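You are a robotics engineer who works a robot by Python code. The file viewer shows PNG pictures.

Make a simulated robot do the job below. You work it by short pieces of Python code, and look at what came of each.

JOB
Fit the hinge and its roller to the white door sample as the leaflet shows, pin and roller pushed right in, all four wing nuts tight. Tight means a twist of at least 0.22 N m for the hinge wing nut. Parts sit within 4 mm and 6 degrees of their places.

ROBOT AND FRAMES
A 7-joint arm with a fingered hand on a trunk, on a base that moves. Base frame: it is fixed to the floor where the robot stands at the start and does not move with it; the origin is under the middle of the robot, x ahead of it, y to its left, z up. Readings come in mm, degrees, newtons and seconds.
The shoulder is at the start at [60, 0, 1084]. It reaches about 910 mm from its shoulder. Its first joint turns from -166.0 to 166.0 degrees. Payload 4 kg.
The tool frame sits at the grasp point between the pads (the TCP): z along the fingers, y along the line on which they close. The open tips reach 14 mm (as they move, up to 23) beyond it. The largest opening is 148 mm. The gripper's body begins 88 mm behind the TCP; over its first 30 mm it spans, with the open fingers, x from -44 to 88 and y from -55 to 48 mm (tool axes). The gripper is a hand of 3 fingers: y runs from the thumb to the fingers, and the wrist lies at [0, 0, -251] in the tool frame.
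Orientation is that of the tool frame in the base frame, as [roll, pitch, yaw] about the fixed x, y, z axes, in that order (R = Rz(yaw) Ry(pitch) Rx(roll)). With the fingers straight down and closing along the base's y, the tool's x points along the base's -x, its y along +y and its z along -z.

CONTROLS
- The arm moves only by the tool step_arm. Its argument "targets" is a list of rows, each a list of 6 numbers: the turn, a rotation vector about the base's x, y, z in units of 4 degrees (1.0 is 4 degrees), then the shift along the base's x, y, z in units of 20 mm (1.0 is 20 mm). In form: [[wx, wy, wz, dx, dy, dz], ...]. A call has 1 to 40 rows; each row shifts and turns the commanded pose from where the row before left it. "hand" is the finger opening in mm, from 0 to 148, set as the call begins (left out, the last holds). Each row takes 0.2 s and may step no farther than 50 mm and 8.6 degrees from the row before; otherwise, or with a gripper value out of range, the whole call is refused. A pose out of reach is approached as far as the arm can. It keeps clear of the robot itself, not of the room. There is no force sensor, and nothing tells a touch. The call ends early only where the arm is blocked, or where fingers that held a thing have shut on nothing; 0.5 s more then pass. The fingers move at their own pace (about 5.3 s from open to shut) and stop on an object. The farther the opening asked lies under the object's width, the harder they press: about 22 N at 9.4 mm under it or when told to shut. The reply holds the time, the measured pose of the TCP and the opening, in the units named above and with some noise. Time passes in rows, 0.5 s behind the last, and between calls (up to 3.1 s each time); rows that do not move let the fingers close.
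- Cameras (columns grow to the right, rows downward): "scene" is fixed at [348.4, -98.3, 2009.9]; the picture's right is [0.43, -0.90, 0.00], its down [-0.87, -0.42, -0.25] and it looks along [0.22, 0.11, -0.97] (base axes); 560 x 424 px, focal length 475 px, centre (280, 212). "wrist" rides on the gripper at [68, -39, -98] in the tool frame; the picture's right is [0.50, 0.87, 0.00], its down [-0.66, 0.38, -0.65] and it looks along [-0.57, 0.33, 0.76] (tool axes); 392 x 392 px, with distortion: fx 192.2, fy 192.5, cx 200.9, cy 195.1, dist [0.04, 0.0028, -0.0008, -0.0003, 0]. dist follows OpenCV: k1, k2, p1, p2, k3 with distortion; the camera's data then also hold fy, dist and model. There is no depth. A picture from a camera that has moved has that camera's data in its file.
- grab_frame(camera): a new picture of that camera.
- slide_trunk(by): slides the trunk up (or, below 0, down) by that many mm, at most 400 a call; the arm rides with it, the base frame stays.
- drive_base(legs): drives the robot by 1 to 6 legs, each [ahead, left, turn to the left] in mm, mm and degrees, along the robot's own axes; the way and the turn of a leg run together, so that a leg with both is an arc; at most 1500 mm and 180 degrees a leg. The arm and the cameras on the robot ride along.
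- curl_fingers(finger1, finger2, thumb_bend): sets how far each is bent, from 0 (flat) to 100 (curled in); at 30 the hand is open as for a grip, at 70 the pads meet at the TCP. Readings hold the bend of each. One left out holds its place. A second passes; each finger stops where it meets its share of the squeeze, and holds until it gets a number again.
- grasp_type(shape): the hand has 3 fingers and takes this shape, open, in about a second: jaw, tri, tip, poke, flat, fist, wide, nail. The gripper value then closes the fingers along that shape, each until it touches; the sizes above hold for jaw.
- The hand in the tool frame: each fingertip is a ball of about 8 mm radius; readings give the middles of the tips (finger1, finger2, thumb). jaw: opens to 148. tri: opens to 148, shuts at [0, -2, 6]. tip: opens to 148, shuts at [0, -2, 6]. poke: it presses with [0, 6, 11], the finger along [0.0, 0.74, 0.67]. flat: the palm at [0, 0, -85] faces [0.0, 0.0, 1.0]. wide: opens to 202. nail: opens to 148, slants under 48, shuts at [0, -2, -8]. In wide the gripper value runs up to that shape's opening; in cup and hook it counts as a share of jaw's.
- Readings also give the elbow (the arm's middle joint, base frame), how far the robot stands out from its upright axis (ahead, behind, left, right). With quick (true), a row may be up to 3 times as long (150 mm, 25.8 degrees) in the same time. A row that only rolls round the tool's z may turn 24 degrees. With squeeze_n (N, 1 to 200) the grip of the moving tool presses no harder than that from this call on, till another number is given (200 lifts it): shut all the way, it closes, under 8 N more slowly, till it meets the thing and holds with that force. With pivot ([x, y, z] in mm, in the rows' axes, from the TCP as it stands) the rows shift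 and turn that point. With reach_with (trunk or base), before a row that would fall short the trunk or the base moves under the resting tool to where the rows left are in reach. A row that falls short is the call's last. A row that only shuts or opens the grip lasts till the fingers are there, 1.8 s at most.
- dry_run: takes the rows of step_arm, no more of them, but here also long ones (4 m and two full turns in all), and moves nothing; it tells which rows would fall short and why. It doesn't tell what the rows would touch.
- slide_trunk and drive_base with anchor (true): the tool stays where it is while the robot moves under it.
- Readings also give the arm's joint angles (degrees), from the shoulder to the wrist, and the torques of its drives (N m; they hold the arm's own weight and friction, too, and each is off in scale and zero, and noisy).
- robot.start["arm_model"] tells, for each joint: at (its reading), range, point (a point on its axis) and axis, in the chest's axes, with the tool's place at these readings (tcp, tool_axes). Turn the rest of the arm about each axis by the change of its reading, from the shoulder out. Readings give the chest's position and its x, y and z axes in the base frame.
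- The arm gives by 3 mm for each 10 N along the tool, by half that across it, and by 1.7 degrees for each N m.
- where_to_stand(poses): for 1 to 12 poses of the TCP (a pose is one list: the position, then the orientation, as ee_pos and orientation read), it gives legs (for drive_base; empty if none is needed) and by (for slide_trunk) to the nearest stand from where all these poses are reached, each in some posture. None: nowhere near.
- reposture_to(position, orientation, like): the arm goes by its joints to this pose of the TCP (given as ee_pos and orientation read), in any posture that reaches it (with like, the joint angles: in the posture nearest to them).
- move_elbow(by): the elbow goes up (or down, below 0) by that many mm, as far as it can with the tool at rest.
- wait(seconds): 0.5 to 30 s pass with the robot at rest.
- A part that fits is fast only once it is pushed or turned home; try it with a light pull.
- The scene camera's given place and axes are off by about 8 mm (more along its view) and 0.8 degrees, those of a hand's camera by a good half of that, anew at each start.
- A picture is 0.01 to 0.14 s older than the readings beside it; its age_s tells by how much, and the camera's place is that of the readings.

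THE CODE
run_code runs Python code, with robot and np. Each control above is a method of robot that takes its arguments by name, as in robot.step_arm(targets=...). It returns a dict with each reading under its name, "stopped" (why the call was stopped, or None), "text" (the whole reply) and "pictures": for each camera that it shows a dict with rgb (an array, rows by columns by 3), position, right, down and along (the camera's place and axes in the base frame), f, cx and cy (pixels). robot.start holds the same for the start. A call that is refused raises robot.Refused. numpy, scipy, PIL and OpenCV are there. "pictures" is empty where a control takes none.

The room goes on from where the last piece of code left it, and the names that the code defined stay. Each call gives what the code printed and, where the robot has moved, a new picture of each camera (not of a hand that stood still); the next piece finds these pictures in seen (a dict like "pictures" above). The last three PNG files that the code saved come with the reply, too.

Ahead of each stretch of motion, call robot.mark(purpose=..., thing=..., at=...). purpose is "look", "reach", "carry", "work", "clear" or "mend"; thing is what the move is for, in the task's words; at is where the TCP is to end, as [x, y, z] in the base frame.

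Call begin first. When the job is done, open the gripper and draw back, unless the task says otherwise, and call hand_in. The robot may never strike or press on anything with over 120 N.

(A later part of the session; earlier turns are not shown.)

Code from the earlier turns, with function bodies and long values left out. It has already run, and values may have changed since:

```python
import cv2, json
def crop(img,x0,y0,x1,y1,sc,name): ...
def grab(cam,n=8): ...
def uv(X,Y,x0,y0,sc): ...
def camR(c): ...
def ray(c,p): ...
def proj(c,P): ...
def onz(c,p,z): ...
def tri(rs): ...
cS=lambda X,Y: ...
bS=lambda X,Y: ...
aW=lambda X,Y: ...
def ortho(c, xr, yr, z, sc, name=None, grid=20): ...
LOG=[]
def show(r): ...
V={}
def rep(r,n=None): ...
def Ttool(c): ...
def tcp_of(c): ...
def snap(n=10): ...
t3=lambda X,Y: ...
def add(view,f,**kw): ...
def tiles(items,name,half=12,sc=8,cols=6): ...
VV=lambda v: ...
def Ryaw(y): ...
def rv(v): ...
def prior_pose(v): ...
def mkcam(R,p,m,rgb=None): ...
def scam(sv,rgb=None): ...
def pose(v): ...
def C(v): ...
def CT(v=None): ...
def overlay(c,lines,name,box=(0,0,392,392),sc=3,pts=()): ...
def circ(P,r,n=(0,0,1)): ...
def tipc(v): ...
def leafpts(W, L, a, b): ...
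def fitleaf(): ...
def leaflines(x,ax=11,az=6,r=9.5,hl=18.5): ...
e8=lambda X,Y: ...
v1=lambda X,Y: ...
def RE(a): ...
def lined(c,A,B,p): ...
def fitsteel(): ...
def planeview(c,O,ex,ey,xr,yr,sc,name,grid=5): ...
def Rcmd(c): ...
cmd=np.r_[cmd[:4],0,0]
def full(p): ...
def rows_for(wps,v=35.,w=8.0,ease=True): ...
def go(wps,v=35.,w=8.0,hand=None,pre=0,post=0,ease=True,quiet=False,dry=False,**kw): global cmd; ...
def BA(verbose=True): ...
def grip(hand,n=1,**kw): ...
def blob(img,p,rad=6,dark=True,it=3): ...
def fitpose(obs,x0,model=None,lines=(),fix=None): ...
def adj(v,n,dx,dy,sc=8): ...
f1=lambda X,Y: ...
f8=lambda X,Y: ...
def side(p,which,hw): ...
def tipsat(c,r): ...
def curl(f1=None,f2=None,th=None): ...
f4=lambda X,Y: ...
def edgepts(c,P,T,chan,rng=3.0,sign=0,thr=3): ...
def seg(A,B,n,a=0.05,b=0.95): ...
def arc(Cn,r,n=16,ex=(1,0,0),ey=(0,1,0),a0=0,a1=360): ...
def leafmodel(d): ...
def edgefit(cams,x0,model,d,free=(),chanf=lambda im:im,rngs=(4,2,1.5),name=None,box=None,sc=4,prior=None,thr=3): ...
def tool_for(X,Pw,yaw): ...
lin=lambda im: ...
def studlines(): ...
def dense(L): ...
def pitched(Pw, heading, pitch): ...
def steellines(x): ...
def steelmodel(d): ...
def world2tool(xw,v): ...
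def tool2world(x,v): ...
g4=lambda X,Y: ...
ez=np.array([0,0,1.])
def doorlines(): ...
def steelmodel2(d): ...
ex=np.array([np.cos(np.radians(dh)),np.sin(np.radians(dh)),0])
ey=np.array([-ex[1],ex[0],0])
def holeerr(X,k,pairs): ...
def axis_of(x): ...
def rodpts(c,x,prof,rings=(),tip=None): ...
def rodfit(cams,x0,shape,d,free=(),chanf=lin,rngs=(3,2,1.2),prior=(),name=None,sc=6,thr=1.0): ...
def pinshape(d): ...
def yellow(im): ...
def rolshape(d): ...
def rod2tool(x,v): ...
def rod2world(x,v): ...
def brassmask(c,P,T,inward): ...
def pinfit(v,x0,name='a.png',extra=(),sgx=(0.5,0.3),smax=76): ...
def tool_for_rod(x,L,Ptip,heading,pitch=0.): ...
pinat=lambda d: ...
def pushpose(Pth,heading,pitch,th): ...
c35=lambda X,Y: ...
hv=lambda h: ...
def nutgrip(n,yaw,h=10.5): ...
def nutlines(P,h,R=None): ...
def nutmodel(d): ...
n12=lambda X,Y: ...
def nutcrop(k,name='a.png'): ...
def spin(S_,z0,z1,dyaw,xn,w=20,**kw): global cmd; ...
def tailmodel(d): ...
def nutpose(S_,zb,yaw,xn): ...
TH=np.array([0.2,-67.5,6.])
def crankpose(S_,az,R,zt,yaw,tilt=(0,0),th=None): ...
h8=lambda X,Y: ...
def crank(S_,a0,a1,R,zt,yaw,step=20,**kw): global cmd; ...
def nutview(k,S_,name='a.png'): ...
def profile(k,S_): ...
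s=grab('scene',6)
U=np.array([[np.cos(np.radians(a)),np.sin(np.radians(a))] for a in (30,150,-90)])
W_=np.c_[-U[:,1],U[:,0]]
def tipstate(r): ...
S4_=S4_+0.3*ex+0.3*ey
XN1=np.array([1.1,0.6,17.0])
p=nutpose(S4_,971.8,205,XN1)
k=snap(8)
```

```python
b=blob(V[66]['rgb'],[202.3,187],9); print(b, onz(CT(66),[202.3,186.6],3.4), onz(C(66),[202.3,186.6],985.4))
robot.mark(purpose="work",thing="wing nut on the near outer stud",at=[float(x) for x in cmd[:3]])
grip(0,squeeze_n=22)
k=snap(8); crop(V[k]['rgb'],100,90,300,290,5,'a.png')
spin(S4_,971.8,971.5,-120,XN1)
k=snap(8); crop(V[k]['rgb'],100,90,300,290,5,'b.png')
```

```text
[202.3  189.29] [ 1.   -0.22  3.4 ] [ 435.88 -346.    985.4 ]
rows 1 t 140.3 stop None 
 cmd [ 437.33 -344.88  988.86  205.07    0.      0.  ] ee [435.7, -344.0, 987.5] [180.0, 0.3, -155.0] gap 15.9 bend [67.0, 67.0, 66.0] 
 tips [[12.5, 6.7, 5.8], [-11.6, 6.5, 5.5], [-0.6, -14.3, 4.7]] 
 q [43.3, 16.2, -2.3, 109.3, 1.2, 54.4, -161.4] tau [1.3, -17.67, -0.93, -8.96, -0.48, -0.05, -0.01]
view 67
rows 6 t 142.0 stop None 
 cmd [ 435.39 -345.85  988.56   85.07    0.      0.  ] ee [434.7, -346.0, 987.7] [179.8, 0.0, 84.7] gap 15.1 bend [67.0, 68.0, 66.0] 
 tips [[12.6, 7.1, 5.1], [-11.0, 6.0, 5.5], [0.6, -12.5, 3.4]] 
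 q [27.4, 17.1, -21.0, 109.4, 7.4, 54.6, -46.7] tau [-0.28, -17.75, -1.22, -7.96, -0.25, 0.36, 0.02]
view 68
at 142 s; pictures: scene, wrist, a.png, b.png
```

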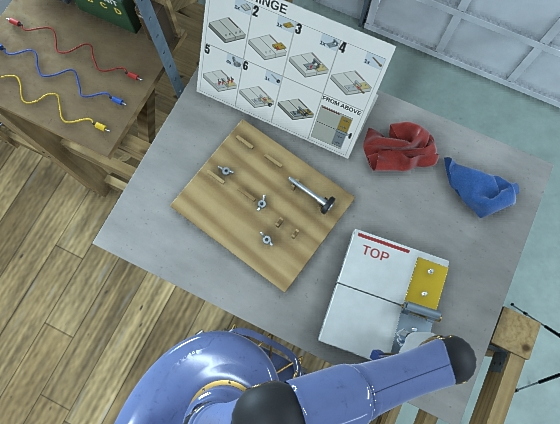

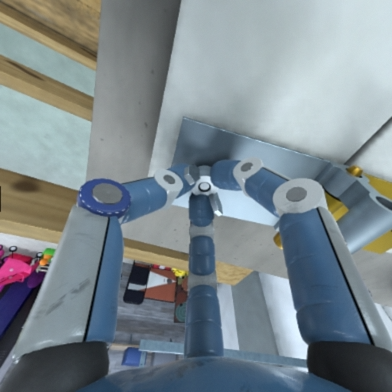

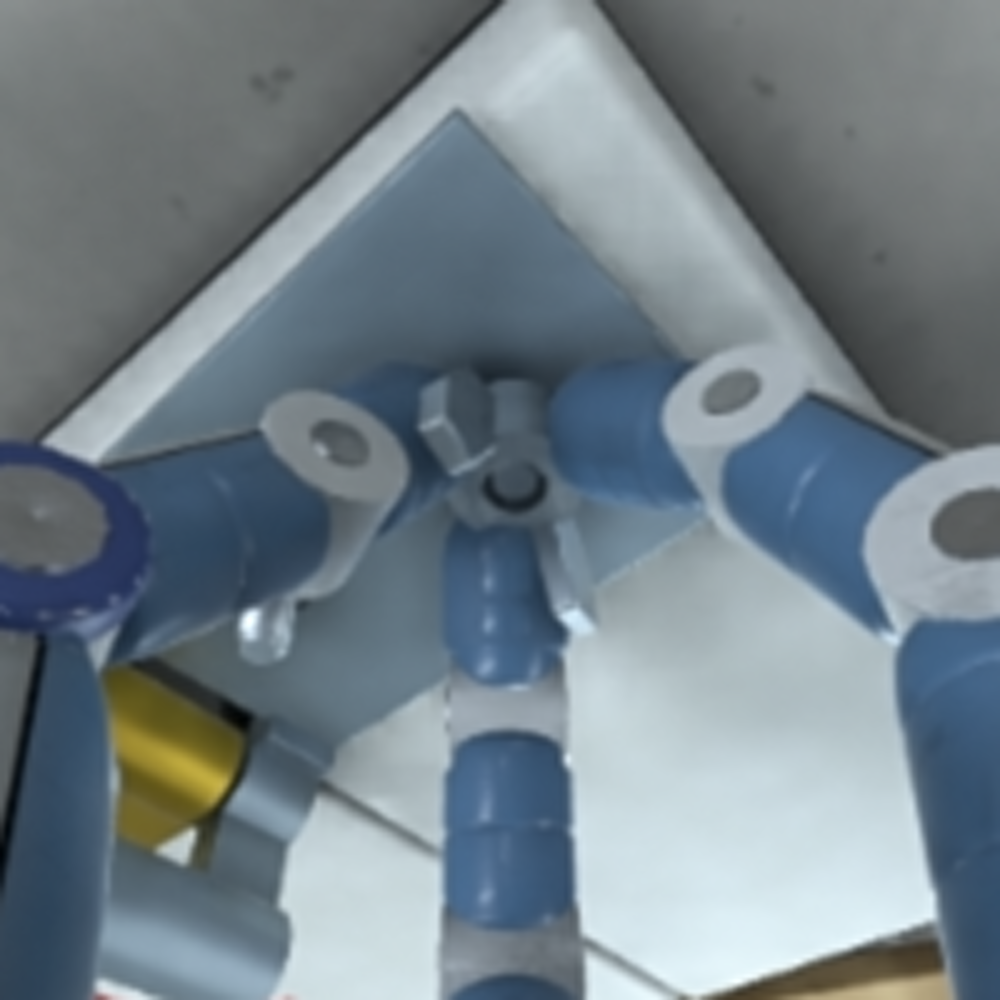

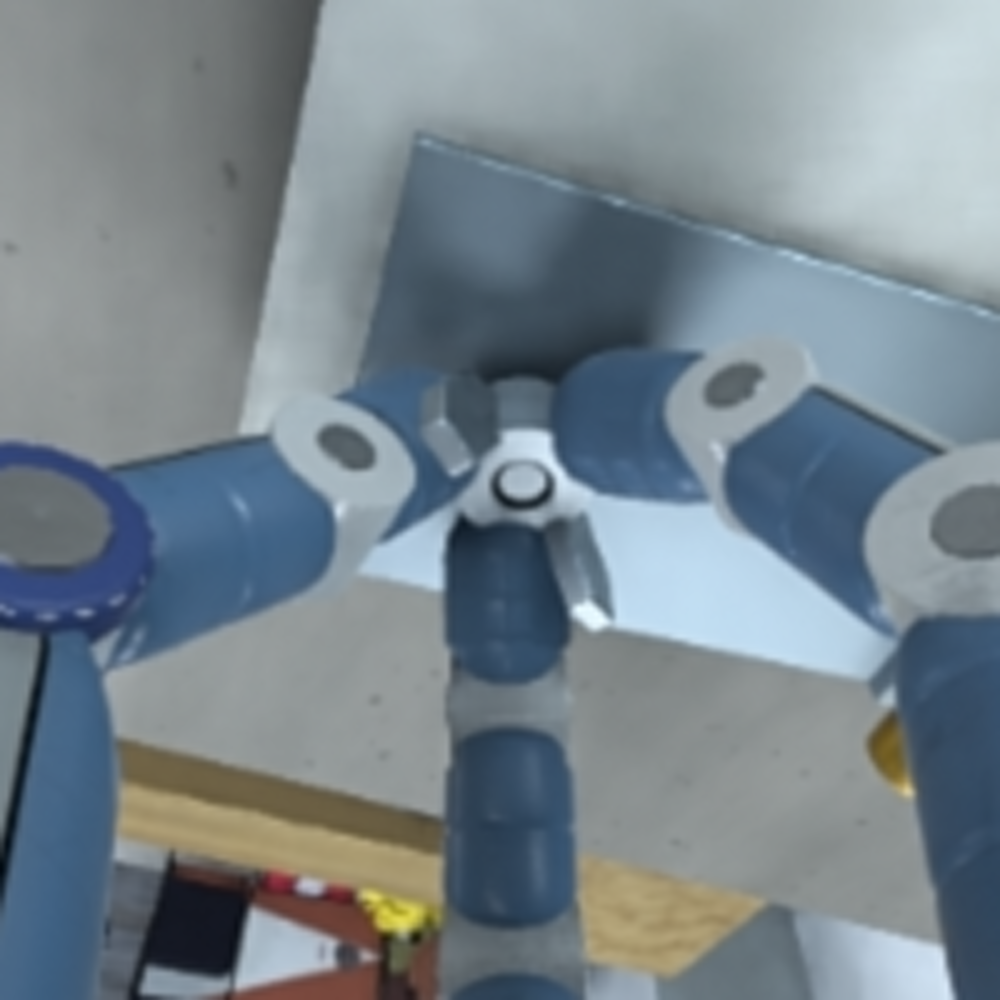

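```python
def wingview(k,name,zt=-6.5):
    c=dict(CT(k)); c['rgb']=(c['rgb']-20)*1.4
    planeview(c,np.array([0,0,zt]),np.array([1.,0,0]),np.array([0,-1.,0]),(-30,30),(-30,30),15,name,5)
ks=[]
while cmd[3]>-80:
    r=spin(S4_,971.5,971.5,-55,XN1); ks.append(snap(8))
    if r['joint torques'][6]>0.09: break
crop(V[ks[-1]]['rgb'],100,90,300,290,5,'a.png'); wingview(ks[-1],'b.png'); wingview(68,'c.png')
```

```text
rows 3 t 143.1 stop None 
 cmd [ 434.83 -344.83  988.56   30.07    0.      0.  ] ee [433.8, -343.7, 987.2] [179.9, 0.1, 29.9] gap 15.2 bend [67.0, 68.0, 66.0] 
 tips [[12.6, 7.1, 5.1], [-10.7, 7.3, 5.7], [0.6, -12.5, 3.4]] 
 q [19.6, 18.1, -30.2, 109.6, 10.9, 55.0, 5.1] tau [0.25, -17.45, -1.18, -8.02, -0.13, 0.31, -0.06]
view 69
rows 3 t 144.2 stop None 
 cmd [ 435.34 -343.79  988.56  -24.93    0.      0.  ] ee [433.8, -344.2, 987.1] [-180.0, 0.2, -25.2] gap 14.5 bend [67.0, 68.0, 66.0] 
 tips [[12.6, 7.1, 5.1], [-10.7, 7.3, 5.7], [-0.6, -13.8, 5.5]] 
 q [11.6, 20.1, -40.3, 109.3, 15.5, 56.2, 56.3] tau [1.38, -18.28, -3.09, -9.6, -0.26, 0.13, 0.02]
view 70
rows 3 t 146.1 stop None 
 cmd [ 436.48 -343.61  988.56  -79.93    0.      0.  ] ee [435.2, -344.1, 987.4] [-179.8, 0.4, -79.8] gap 14.4 bend [67.0, 67.0, 66.0] 
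 tips [[12.1, 6.5, 5.2], [-11.5, 5.8, 6.0], [-0.6, -13.8, 5.5]] 
 q [3.2, 23.3, -51.5, 109.2, 21.7, 57.9, 105.4] tau [0.83, -18.28, -3.55, -10.57, -0.21, 0.34, -0.01]
view 71
rows 3 t 147.2 stop None 
 cmd [ 437.28 -344.45  988.56 -134.93    0.      0.  ] ee [436.6, -344.9, 987.0] [-180.0, 0.3, -135.1] gap 14.7 bend [67.0, 67.0, 66.0] 
 tips [[12.1, 6.5, 5.2], [-11.5, 5.8, 6.0], [-0.6, -13.8, 5.5]] 
 q [-5.1, 29.1, -64.0, 109.3, 30.4, 60.8, 153.4] tau [0.39, -17.89, -5.85, -11.16, -0.59, 0.24, 0.02]
view 72
at 147 s; pictures: scene, wrist, a.png, b.png, c.png
```

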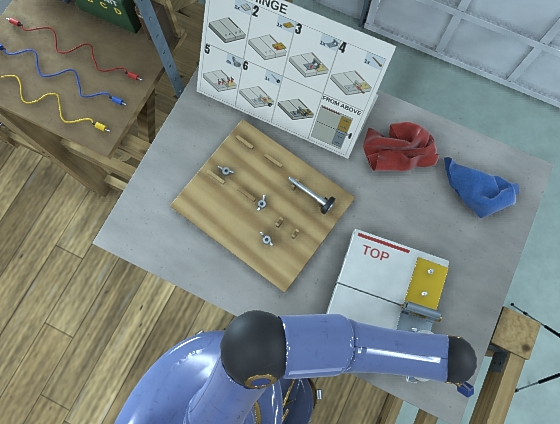

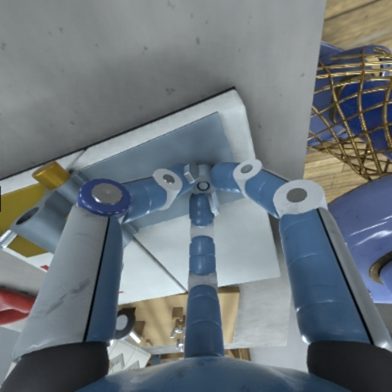

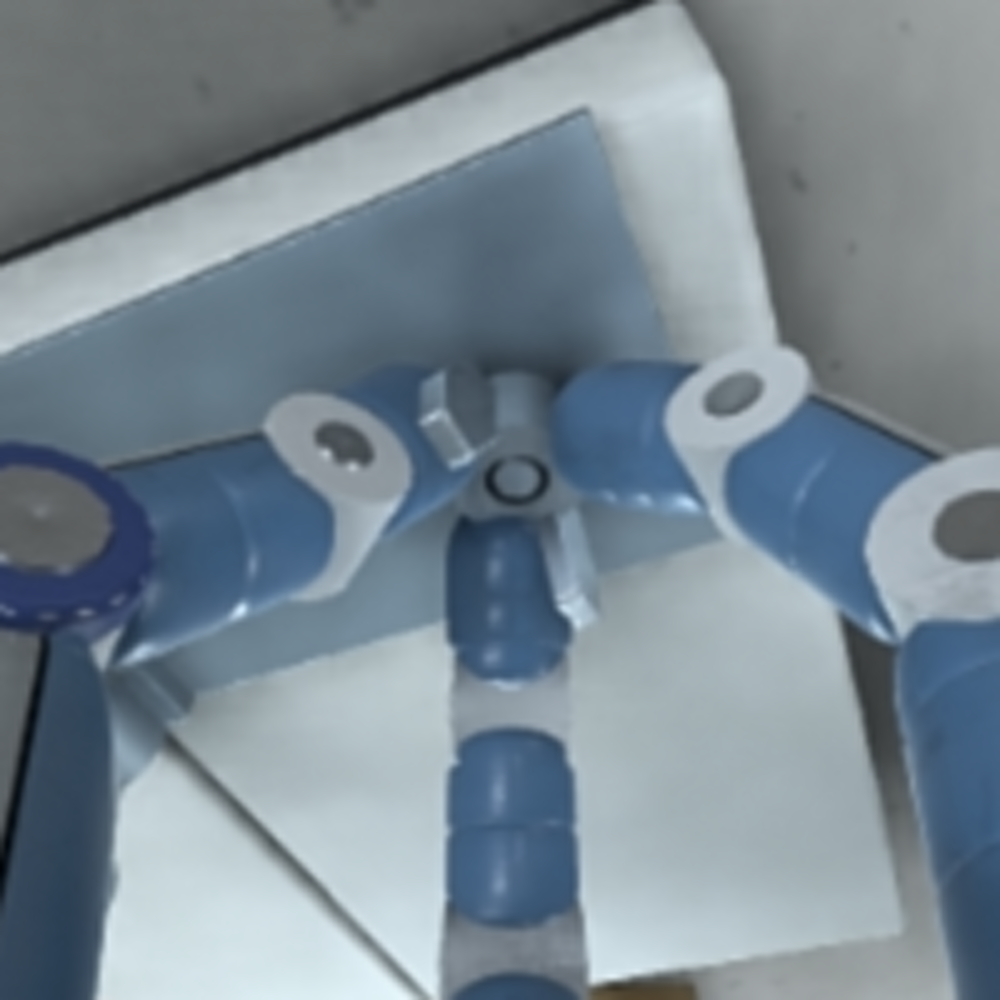

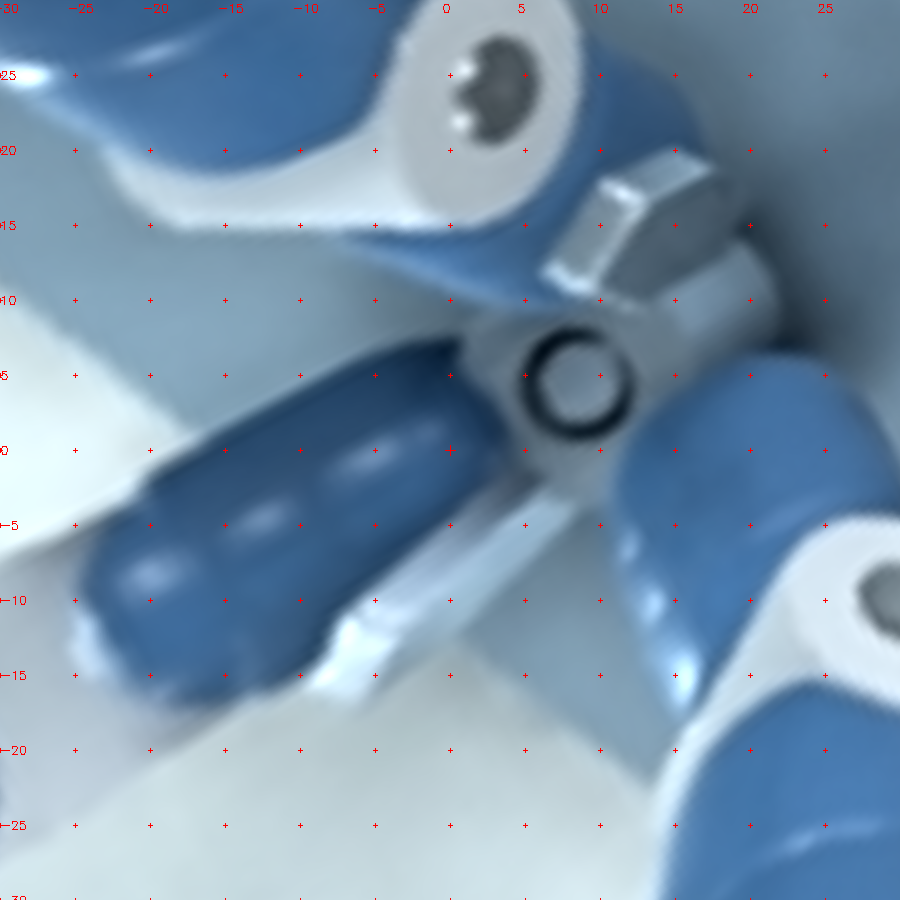

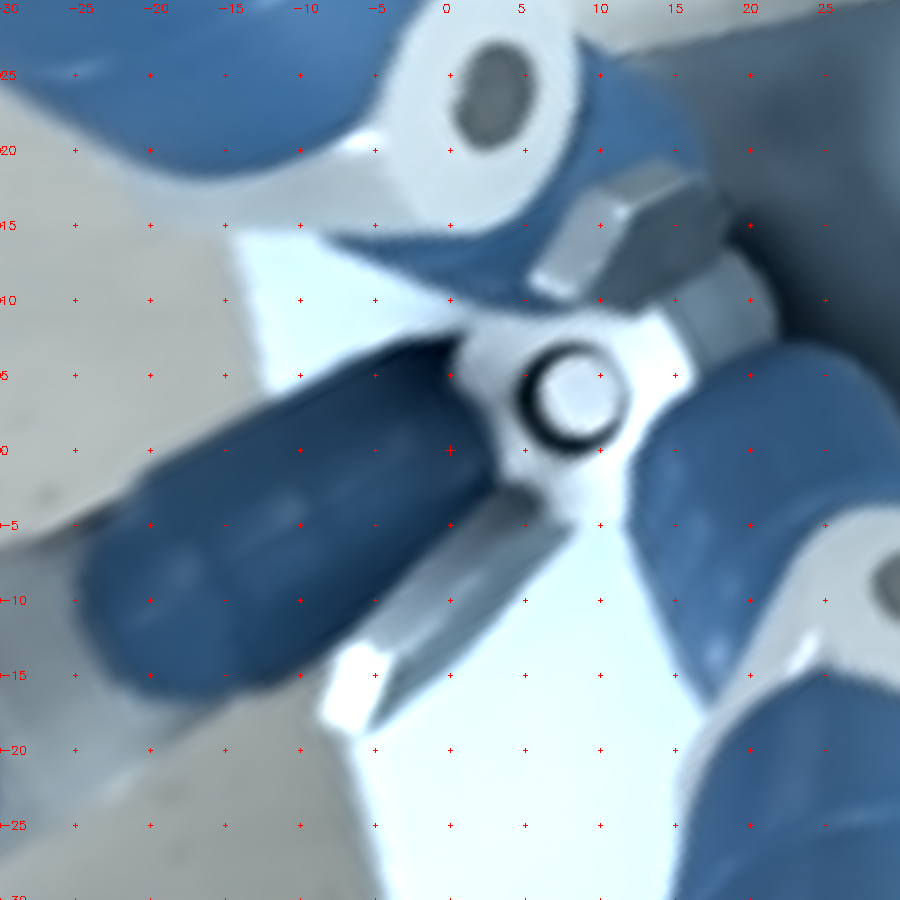

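```python
print(LOG[-1]["joints allow a turn about the tool's z of"])
S4_=np.array([436.0,-345.2,967.]); XN0=np.array([0.3,-1.0,17.0])
robot.mark(purpose="work",thing="wing nut on the near outer stud",at=[float(x) for x in nutpose(S4_,971.5,105,XN0)[:3]])
grip(44)
spin(S4_,971.5,971.5,240,XN0,w=24)
grip(0,squeeze_n=22)
ks=[snap(8)]
while cmd[3]>-100:
    r=spin(S4_,971.5,971.5,-40,XN0); ks.append(snap(8))
    if r['joint torques'][6]>0.09: break
crop(V[ks[-1]]['rgb'],100,90,300,290,5,'a.png'); wingview(ks[-1],'b.png'); wingview(ks[0],'c.png')
```

```text
[50.0, -350.0]
rows 1 t 149.2 stop None 
 cmd [ 437.28 -344.45  988.56 -134.93    0.      0.  ] ee [435.4, -344.2, 989.3] [-180.0, 0.2, -134.8] gap 45.1 bend [58.0, 58.0, 58.0] 
 tips [[26.3, 15.1, 5.6], [-25.1, 15.1, 6.0], [-0.8, -29.9, 6.3]] 
 q [-5.1, 29.1, -63.9, 109.1, 30.2, 60.9, 153.3] tau [-0.11, -14.46, -3.49, -7.63, 0.07, -0.05, -0.03]
rows 10 t 151.6 stop None 
 cmd [ 436.73 -345.29  988.56  105.07    0.      0.  ] ee [436.3, -345.5, 990.6] [-180.0, 0.1, 105.1] gap 45.5 bend [58.0, 58.0, 58.0] 
 tips [[26.3, 15.1, 5.6], [-25.1, 15.1, 6.0], [-0.8, -29.9, 6.3]] 
 q [32.3, 16.6, -14.9, 109.1, 4.9, 54.8, -64.7] tau [-0.85, -16.66, -0.9, -8.39, 0.03, 0.03, 0.04]
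rows 1 t 153.9 stop None 
 cmd [ 436.73 -345.29  988.56  105.07    0.      0.  ] ee [436.5, -346.0, 990.7] [-179.9, 0.2, 104.7] gap 13.0 bend [67.0, 67.0, 66.0] 
 tips [[10.9, 9.2, 4.9], [-11.2, 7.8, 6.3], [0.2, -13.7, 4.5]] 
 q [32.2, 16.6, -15.0, 109.1, 5.0, 54.8, -64.4] tau [-0.48, -15.5, -0.62, -7.93, 0.09, 0.28, -0.01]
view 73
rows 2 t 154.8 stop None 
 cmd [ 436.47 -345.95  988.56   65.07    0.      0.  ] ee [436.6, -347.0, 993.6] [179.9, 0.2, 64.8] gap 12.9 bend [69.0, 71.0, 67.0] 
 tips [[10.8, 6.3, 3.7], [-5.5, 6.9, 4.0], [-0.4, -9.3, 2.6]] 
 q [26.9, 17.2, -21.5, 108.4, 7.3, 55.7, -26.4] tau [0.25, -12.63, -1.22, -5.29, -0.21, 0.06, 0.01]
view 74
rows 2 t 155.8 stop None 
 cmd [ 435.84 -346.29  988.56   25.07    0.      0.  ] ee [435.7, -346.7, 992.6] [-179.9, 0.3, 24.5] gap 12.1 bend [69.0, 71.0, 67.0] 
 tips [[8.8, 6.4, 3.9], [-6.7, 6.4, 4.1], [-0.4, -9.9, 2.4]] 
 q [21.3, 18.2, -28.4, 108.1, 9.9, 56.4, 11.2] tau [-1.9, -12.14, 0.03, -5.12, 0.76, -0.03, 0.02]
view 75
rows 2 t 156.7 stop None 
 cmd [ 435.14 -346.14  988.56  -14.93    0.      0.  ] ee [435.0, -345.3, 992.2] [-180.0, 0.3, -15.3] gap 12.1 bend [69.0, 70.0, 67.0] 
 tips [[8.9, 5.4, 4.2], [-6.4, 6.4, 4.4], [0.3, -9.7, 3.3]] 
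 q [13.8, 19.7, -37.9, 108.5, 14.1, 56.9, 47.3] tau [-1.25, -11.01, -0.37, -6.48, 0.93, -0.24, 0.05]
view 76
rows 2 t 157.7 stop None 
 cmd [ 434.7  -345.58  988.56  -54.93    0.      0.  ] ee [433.0, -344.7, 992.5] [-179.9, 0.2, -55.4] gap 12.1 bend [69.0, 70.0, 67.0] 
 tips [[8.9, 5.7, 4.1], [-6.3, 6.2, 4.2], [0.3, -9.7, 3.3]] 
 q [7.6, 21.3, -45.9, 108.8, 18.1, 57.7, 83.8] tau [0.76, -10.67, -2.41, -6.51, -0.31, -0.67, 0.03]
view 77
rows 2 t 158.5 stop None 
 cmd [ 434.72 -344.87  988.56  -94.93    0.      0.  ] ee [432.8, -342.7, 992.9] [-179.8, 0.1, -95.3] gap 12.0 bend [69.0, 70.0, 67.0] 
 tips [[8.9, 5.7, 4.1], [-6.3, 6.2, 4.2], [0.3, -9.7, 3.3]] 
 q [0.8, 23.9, -54.8, 109.3, 23.1, 58.5, 119.7] tau [1.03, -11.14, -2.74, -6.29, -0.41, -0.57, -0.01]
view 78
rows 2 t 159.3 stop None 
 cmd [ 435.2  -344.33  988.56 -134.93    0.      0.  ] ee [435.8, -343.2, 993.2] [-179.9, 0.3, -135.4] gap 12.0 bend [69.0, 70.0, 67.0] 
 tips [[8.9, 5.7, 4.1], [-6.3, 6.2, 4.2], [0.3, -9.7, 3.3]] 
 q [-5.1, 28.5, -63.9, 109.2, 29.8, 61.0, 154.0] tau [3.43, -10.25, -4.22, -6.47, -0.9, -1.07, 0.04]
view 79
at 159 s; pictures: scene, wrist, a.png, b.png, c.png
```

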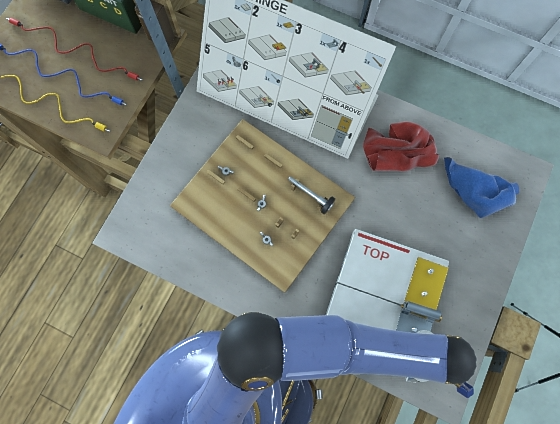

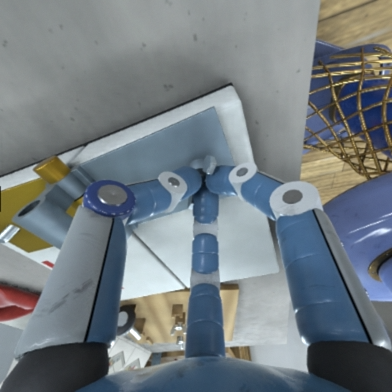

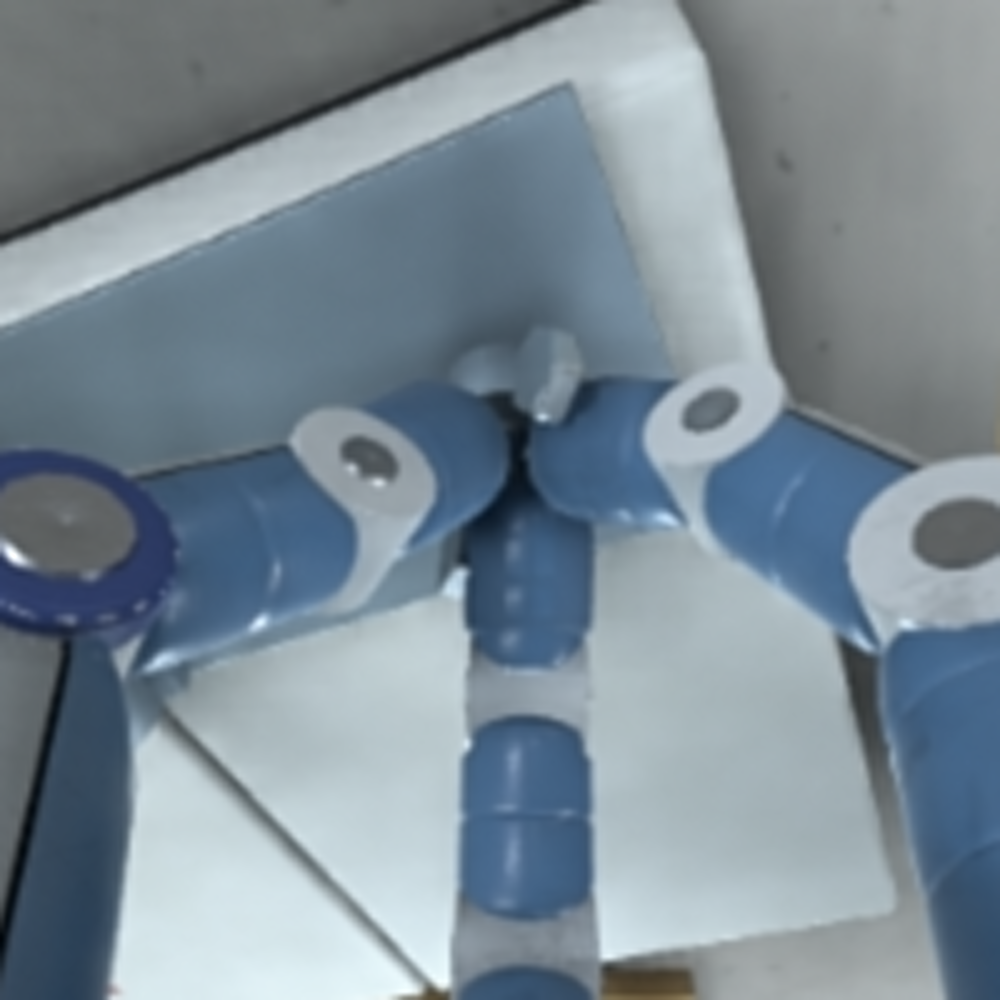

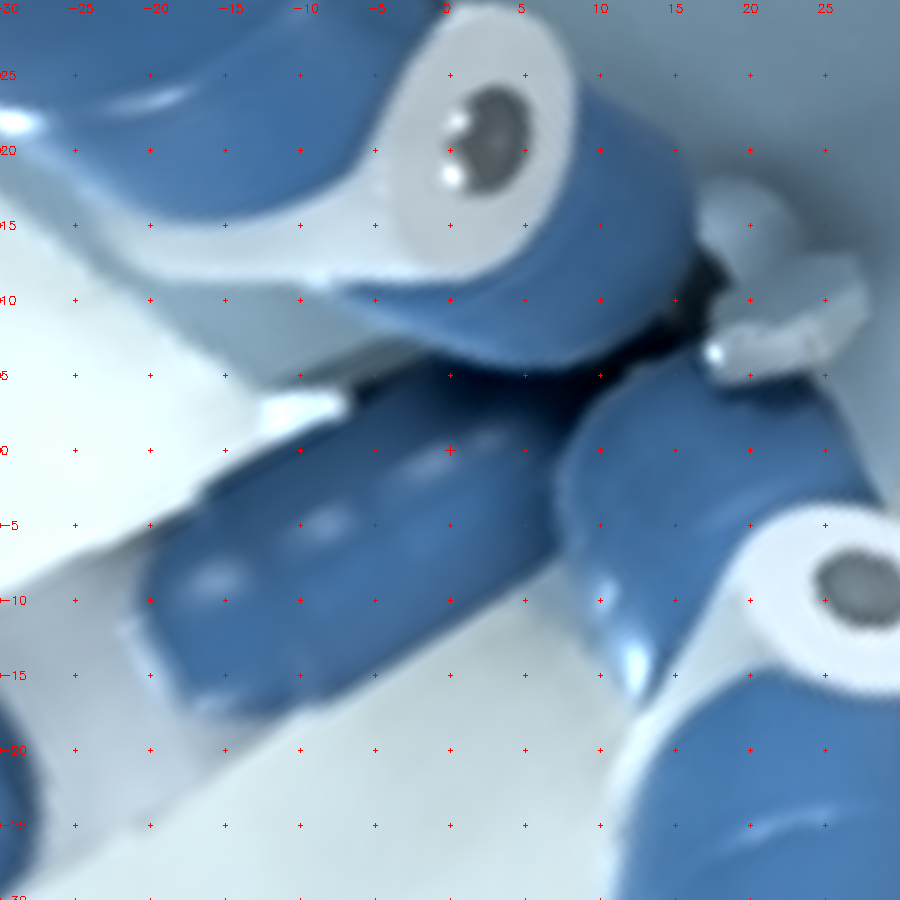

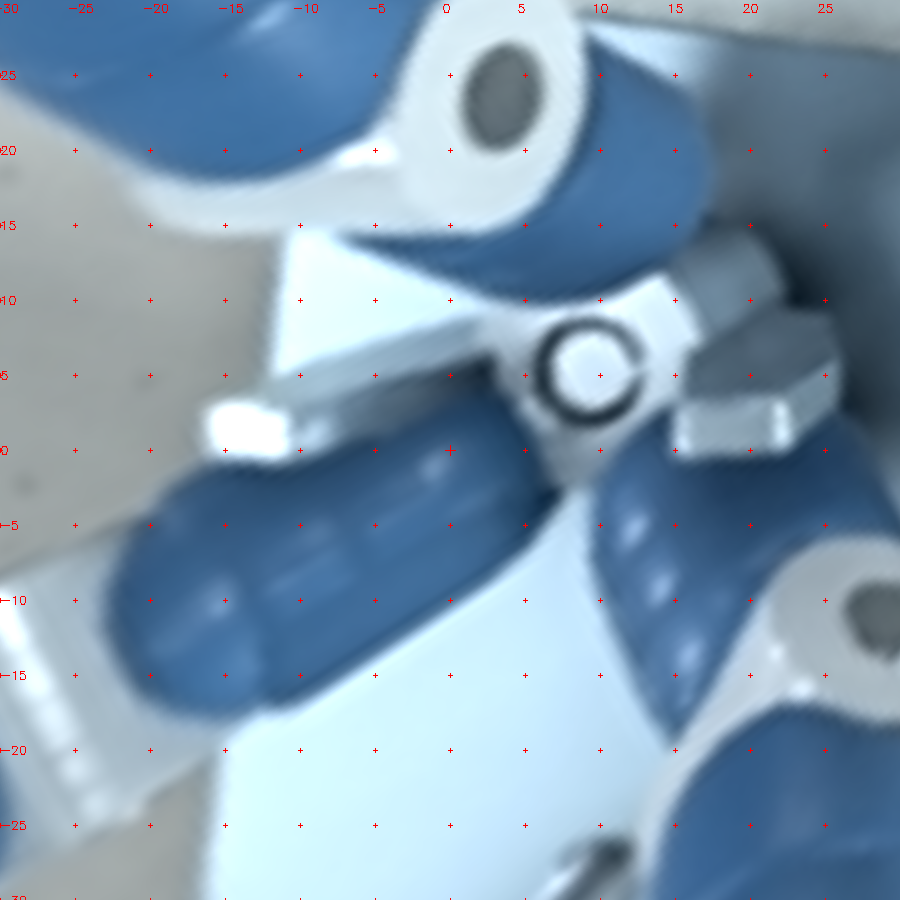

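```python
def xnc(r,pair='t1'):
    P={'t':np.array([0,-r]),'1':r*U[0],'2':r*U[1]}; m=(P[pair[0]]+P[pair[1]])/2; return np.array([m[0],m[1],6.])
XC=xnc(20.5)
p=nutpose(S4_,984,143,XC); print(p)
robot.mark(purpose="reach",thing="wing nut on the near outer stud",at=[float(x) for x in p[:3]])
a=cmd.copy(); a[2]=1011
go([a],v=8,hand=25,pre=1)
b=p.copy(); b[2]=1011
go([b],v=20,w=24,quick=True,ease=False)
k=snap(8); nutview(k,S4_,'a.png'); crop(V[k]['rgb'],100,70,300,270,5,'b.png')
```

```text
[ 445.86 -346.5   990.06  143.07    0.      0.  ]
rows 5 t 161.3 stop None 
 cmd [ 435.2  -344.33 1011.   -134.93    0.      0.  ] ee [435.0, -344.7, 1012.4] [-179.9, 0.1, -135.2] gap 24.8 bend [63.0, 63.0, 63.0] 
 tips [[17.9, 10.5, 6.4], [-17.5, 10.7, 6.6], [0.5, -21.3, 5.8]] 
 q [-6.5, 27.0, -65.7, 107.3, 27.6, 63.6, 155.4] tau [-0.64, -14.35, -3.48, -7.72, -0.04, 0.04, -0.01]
rows 12 t 164.4 stop None 
 cmd [ 445.86 -346.5  1011.    143.07    0.      0.  ] ee [445.3, -346.2, 1012.2] [179.8, 0.1, 143.1] gap 24.8 bend [63.0, 63.0, 63.0] 
 tips [[17.9, 10.5, 6.4], [-17.5, 10.7, 6.6], [0.5, -21.3, 5.8]] 
 q [34.8, 15.9, -11.4, 105.3, 3.8, 59.0, -100.9] tau [0.12, -16.92, -0.31, -8.51, 0.0, -0.04, -0.05]
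view 80
slope [ 0.56 -0.11]
at 164 s; pictures: scene, wrist, a.png, b.png
```

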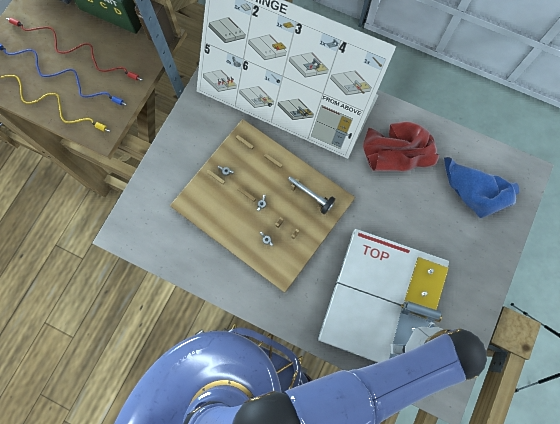

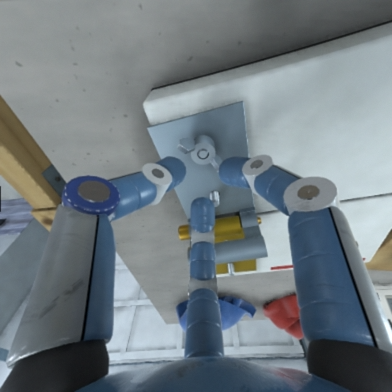

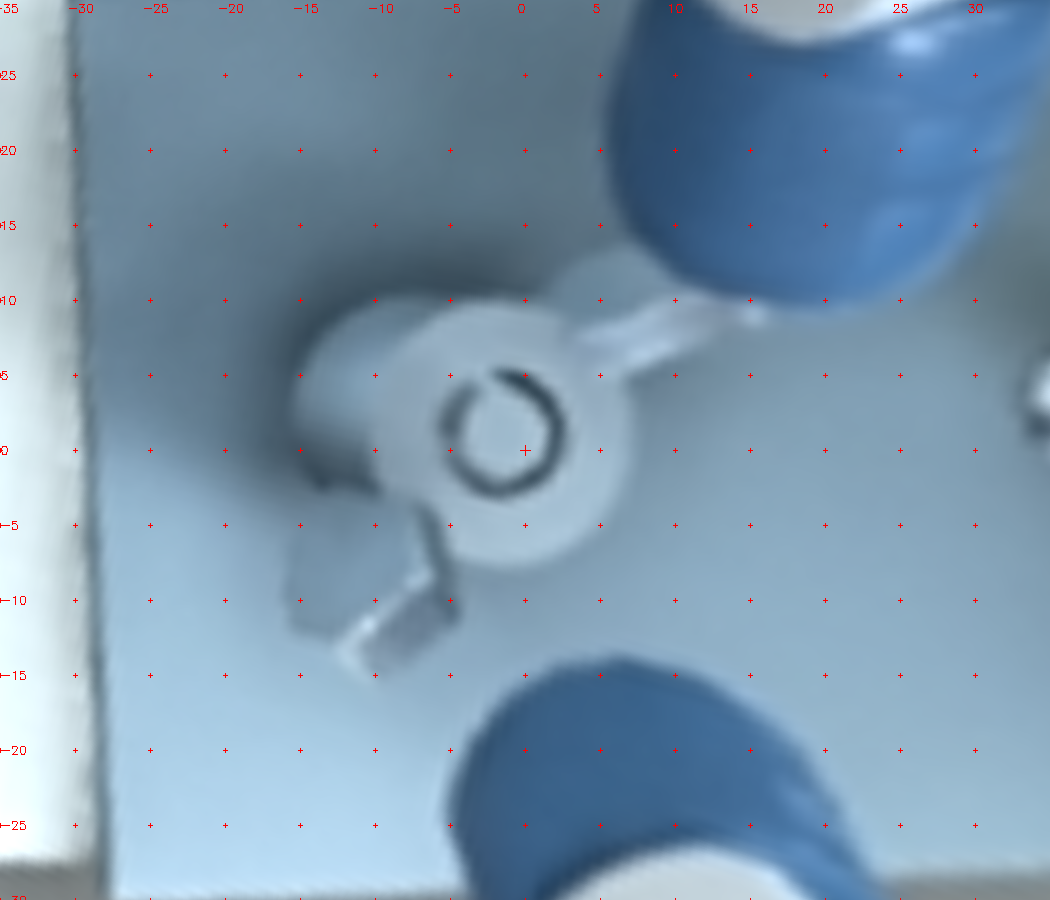

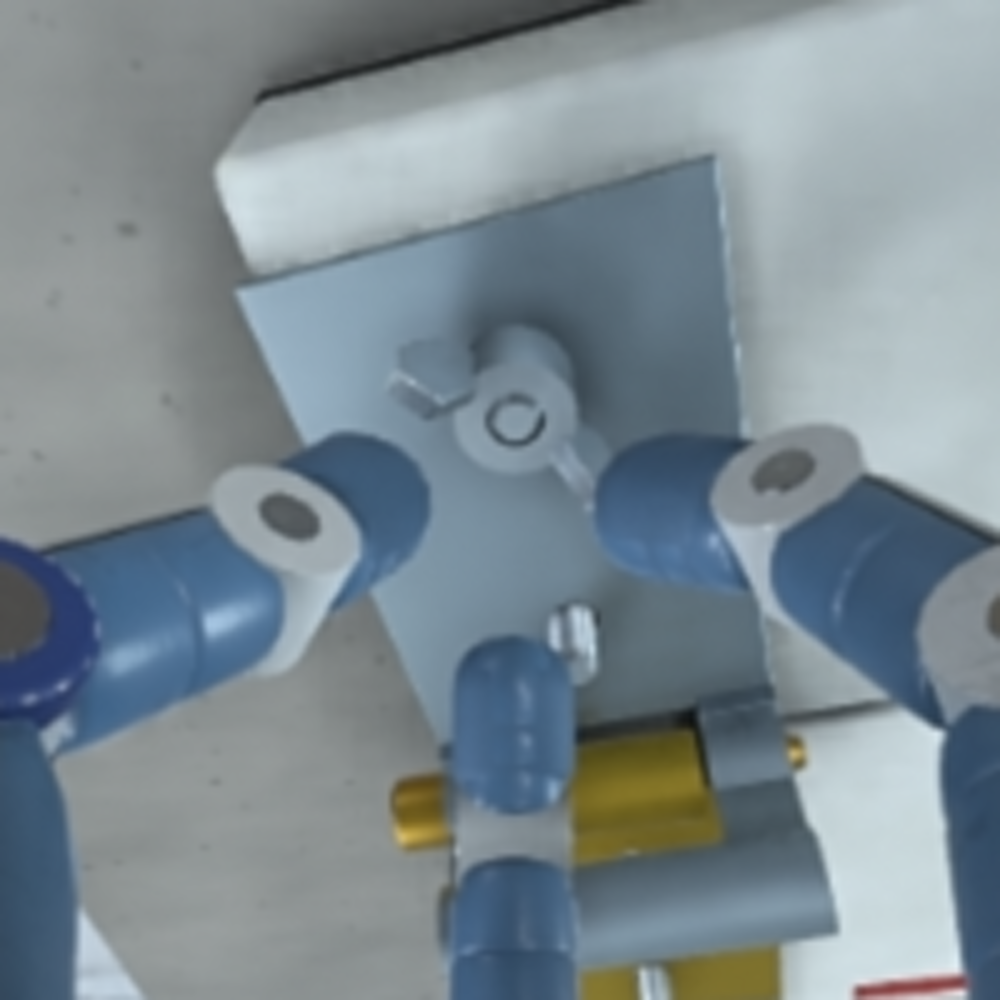

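```python
from scipy.optimize import least_squares
from scipy.ndimage import gaussian_filter
def ringfit(k,S_,show=False,p0=None):
    c=C(k); img=c['rgb'].mean(2)
    if p0 is None:
        p=proj(c,S_+ez*17.7).ravel()[:2]
    else: p=np.array(p0,float)
    x0,y0=int(round(p[0])),int(round(p[1])); n=14; ss=4
    g=(np.arange((2*n+1)*ss)+.5)/ss-.5-n
    XX,YY=np.meshgrid(x0+g,y0+g)
    # local homography pixel->plane
    src=np.float32([[x0-n,y0-n],[x0+n,y0-n],[x0+n,y0+n],[x0-n,y0+n]]); dst=np.float32([onz(c,q,984.7)[:2]-S_[:2] for q in src])
    H=cv2.getPerspectiveTransform(src,dst); Q=np.stack([XX,YY,np.ones_like(XX)],-1)@H.T; Q=Q[...,:2]/Q[...,2:]
    d=(S_+ez*17.7-c['position']); sl=d[:2]/-d[2]
    I=img[y0-n:y0+n+1,x0-n:x0+n+1]; Qp=Q.reshape(2*n+1,ss,2*n+1,ss,2).mean((1,3))
    sg=lambda x:1/(1+np.exp(-np.clip(x/0.06,-40,40)))
    def res(x,m,ret=False):
        ch=x[:2]; cs=ch-sl*x[2]
        hole=sg(x[3]-np.linalg.norm(Q-ch,axis=-1)); st=sg(x[4]-np.linalg.norm(Q-cs,axis=-1))*hole
        B=[gaussian_filter(b,abs(x[5])*ss).reshape(2*n+1,ss,2*n+1,ss).mean((1,3)) for b in (1-hole,hole-st,st)]
        A=np.stack([b[m] for b in B],1); w=np.linalg.lstsq(A,I[m],rcond=None)[0]
        if ret: return w
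        return np.r_[(A@w-I[m]),(x[3]-4.25)*100,(x[4]-3.1)*100,(x[5]-.6)*100]
    best=None
    for dx in (-2,0,2):
        for dy in (-2,0,2):
            x=np.array([dx,dy,.7,4.25,3.1,.6])
            for it in range(2):
                m=np.linalg.norm(Qp-x[:2],axis=-1)<5.6; o=least_squares(res,x,args=(m,),diff_step=None,max_nfev=15); x=o.x
            sc=np.sqrt(2*o.cost/m.sum())/I[m].std()
            if best is None or sc<best[0]: best=(sc,x,res(x,m,True))
    return best
for k in [62,63,64,65,66,67,68,69,70,71,72,73,80]:
    try: print(k,V[k]['cmd'][3].round(),*ringfit(k,S4_))
    except Exception as e: print(k,e)
```

```text
62 186.0 0.16545775110395533 [ 1.84 -0.38  3.35  4.28  2.9   0.56] [234.94  48.56 175.33]
63 186.0 0.2423200433571089 [1.3  0.29 2.57 4.32 3.07 0.58] [134.87  34.17  95.37]
64 186.0 0.20256752469165049 [-0.1   0.47  1.22  4.19  3.13  0.59] [132.17  20.66 118.11]
65 186.0 0.20634423971630317 [-0.1   0.47  1.22  4.19  3.14  0.59] [131.48  20.37 117.17]
66 205.0 0.30432848667295354 [0.75 0.04 1.67 4.18 3.22 0.46] [114.99  35.53  92.61]
67 205.0 0.279077857451686 [0.78 0.42 1.53 4.21 3.09 0.57] [93.49 31.91 77.99]
68 85.0 0.3909119625052901 [0.62 0.05 1.3  4.21 3.03 0.55] [181.61  39.77 188.5 ]
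69 30.0 0.29574756384453293 [0.81 0.48 0.93 4.16 3.18 0.55] [123.74  33.67 121.97]
70 -25.0 0.2888948695268652 [0.29 0.13 0.93 4.11 3.16 0.56] [114.7   28.93 114.86]
71 -80.0 0.49501795277277677 [ 0.87 -0.23  0.93  4.1   2.96  0.58] [ 79.53  42.66 123.73]
72 -135.0 0.34057709752568044 [ 0.17 -1.02  0.52  4.14  3.09  0.57] [101.02  27.89 110.9 ]
73 105.0 0.4537630076497594 [-0.04  1.19  0.96  4.11  2.98  0.39] [146.26  62.83 189.23]
80 143.0 0.4128087848718491 [-1.93  0.99  0.18  4.11  3.13  0.52] [146.62  69.82 151.57]
at 164 s; pictures: none, as the robot has not moved
```

```python
S4_=np.array([435.8,-344.9,967.])
p=nutpose(S4_,983.3,143,XC)
go([p],v=8)
k0=snap(8)
robot.mark(purpose="work",thing="wing nut on the near outer stud",at=[float(x) for x in p[:3]])
def ctorque(r,rr=20.5,pair='t1'):
    T=np.array(r['fingertips'])[:,:2]; T0=rr*U; m=xnc(rr,pair)[:2]; idx=[{'1':0,'2':1,'t':2}[c] for c in pair]
    F=T0-T; a=T-m
    return sum(a[i,0]*F[i,1]-a[i,1]*F[i,0] for i in idx)/1000, F[idx].sum(0)
ks=[k0]
while cmd[3]>-135:
    r=spin(S4_,983.3,983.3,-36,XC); ks.append(snap(6)); ct=ctorque(r); print('>>>',ct,r['joint torques'][6])
    if r['joint torques'][6]>0.10 or abs(ct[0])>0.12: break
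crop(V[ks[-1]]['rgb'],100,70,300,270,5,'a.png'); nutview(ks[-1],S4_,'b.png'); crop(V[k0]['rgb'],100,70,300,270,5,'c.png')
```

```text
rows 4 t 165.6 stop None 
 cmd [ 445.66 -346.2   989.36  143.07    0.      0.  ] ee [445.7, -347.9, 990.3] [179.8, 0.1, 143.0] gap 24.8 bend [63.0, 63.0, 63.0] 
 tips [[17.9, 10.5, 6.4], [-17.5, 10.7, 6.6], [0.5, -21.3, 5.8]] 
 q [35.0, 17.5, -11.2, 107.4, 4.3, 55.4, -101.2] tau [-0.13, -17.18, -0.59, -7.7, -0.01, 0.18, 0.01]
view 81
rows 2 t 166.5 stop None 
 cmd [ 442.99 -351.94  989.36  107.07    0.      0.  ] ee [441.9, -352.4, 989.8] [179.9, 0.1, 106.8] gap 24.2 bend [63.0, 63.0, 63.0] 
 tips [[17.9, 10.5, 6.4], [-17.5, 10.7, 6.6], [-0.1, -20.2, 5.5]] 
 q [30.8, 18.2, -17.3, 107.0, 6.6, 55.6, -68.0] tau [-0.28, -16.92, -0.85, -7.48, 0.02, 0.13, -0.01]
view 82
>>> (np.float64(0.004233456064131713), array([-0.05, -0.55])) -0.01
rows 2 t 167.4 stop None 
 cmd [ 437.45 -355.02  989.36   71.07    0.      0.  ] ee [437.2, -355.1, 989.0] [179.8, 0.0, 70.8] gap 24.9 bend [63.0, 63.0, 63.0] 
 tips [[18.0, 9.7, 6.4], [-17.5, 10.7, 6.6], [-0.2, -20.8, 6.0]] 
 q [23.8, 19.0, -26.6, 107.4, 10.2, 55.9, -35.8] tau [-0.63, -16.09, -1.16, -7.95, 0.03, 0.01, -0.04]
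view 83
>>> (np.float64(0.009083808141889829), array([-0.05,  0.85])) -0.04
rows 2 t 168.3 stop None 
 cmd [ 431.16 -354.24  989.36   35.07    0.      0.  ] ee [430.5, -355.4, 990.8] [179.9, 0.0, 35.0] gap 24.3 bend [63.0, 63.0, 63.0] 
 tips [[19.2, 9.4, 6.4], [-17.5, 10.7, 6.6], [-0.5, -19.8, 6.1]] 
 q [18.9, 19.2, -33.2, 108.3, 12.6, 56.0, -2.6] tau [0.84, -16.16, -2.12, -8.97, -0.26, -0.14, -0.01]
view 84
>>> (np.float64(0.04368609664731745), array([-0.95,  0.15])) -0.01
rows 2 t 169.1 stop None 
 cmd [ 426.53 -349.92  989.36   -0.93    0.      0.  ] ee [426.4, -351.5, 990.5] [-180.0, -0.1, -1.1] gap 23.7 bend [63.0, 63.0, 64.0] 
 tips [[17.5, 10.1, 5.5], [-17.5, 10.7, 6.6], [-0.5, -19.8, 6.1]] 
 q [13.2, 19.5, -40.0, 109.6, 15.1, 56.0, 30.9] tau [1.22, -14.72, -2.35, -8.42, -0.42, -0.08, -0.02]
view 85
>>> (np.float64(0.011334864375164122), array([ 0.75, -0.55])) -0.02
rows 2 t 170.0 stop None 
 cmd [ 425.32 -343.7   989.36  -36.93    0.      0.  ] ee [425.0, -344.5, 990.4] [-179.6, 0.1, -37.1] gap 26.0 bend [63.0, 63.0, 63.0] 
 tips [[18.3, 11.3, 4.4], [-17.5, 10.7, 6.6], [0.0, -20.9, 5.1]] 
 q [7.0, 20.4, -47.2, 110.6, 18.2, 56.8, 64.4] tau [0.08, -15.2, -2.54, -8.41, -0.23, 0.14, -0.03]
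view 86
>>> (np.float64(-0.004469184519054002), array([-0.55, -0.65])) -0.03
rows 2 t 170.8 stop None 
 cmd [ 427.99 -337.96  989.36  -72.93    0.      0.  ] ee [427.1, -338.4, 991.2] [-179.9, 0.2, -72.9] gap 23.8 bend [63.0, 63.0, 64.0] 
 tips [[18.3, 10.3, 6.0], [-17.5, 10.7, 6.6], [-0.2, -20.2, 6.0]] 
 q [0.2, 22.6, -54.9, 111.1, 22.0, 57.7, 97.7] tau [0.47, -13.04, -3.42, -7.94, -0.15, -0.28, 0.09]
view 87
>>> (np.float64(0.013696308141889837), array([-0.35, -0.35])) 0.09
rows 2 t 171.7 stop None 
 cmd [ 433.53 -334.89  989.36 -108.93    0.      0.  ] ee [434.4, -333.4, 990.4] [179.8, 0.1, -108.7] gap 26.8 bend [61.0, 63.0, 63.0] 
 tips [[22.2, 9.3, 6.9], [-17.5, 10.7, 6.6], [-0.9, -19.0, 4.3]] 
 q [-7.2, 27.4, -64.5, 110.9, 28.7, 60.2, 128.7] tau [3.16, -13.11, -6.0, -9.49, -0.37, -1.18, 0.31]
view 88
>>> (np.float64(0.1039501809972289), array([-3.55, -0.55])) 0.31
slope [-0.09  0.68]
at 172 s; pictures: scene, wrist, a.png, b.png, c.png
```

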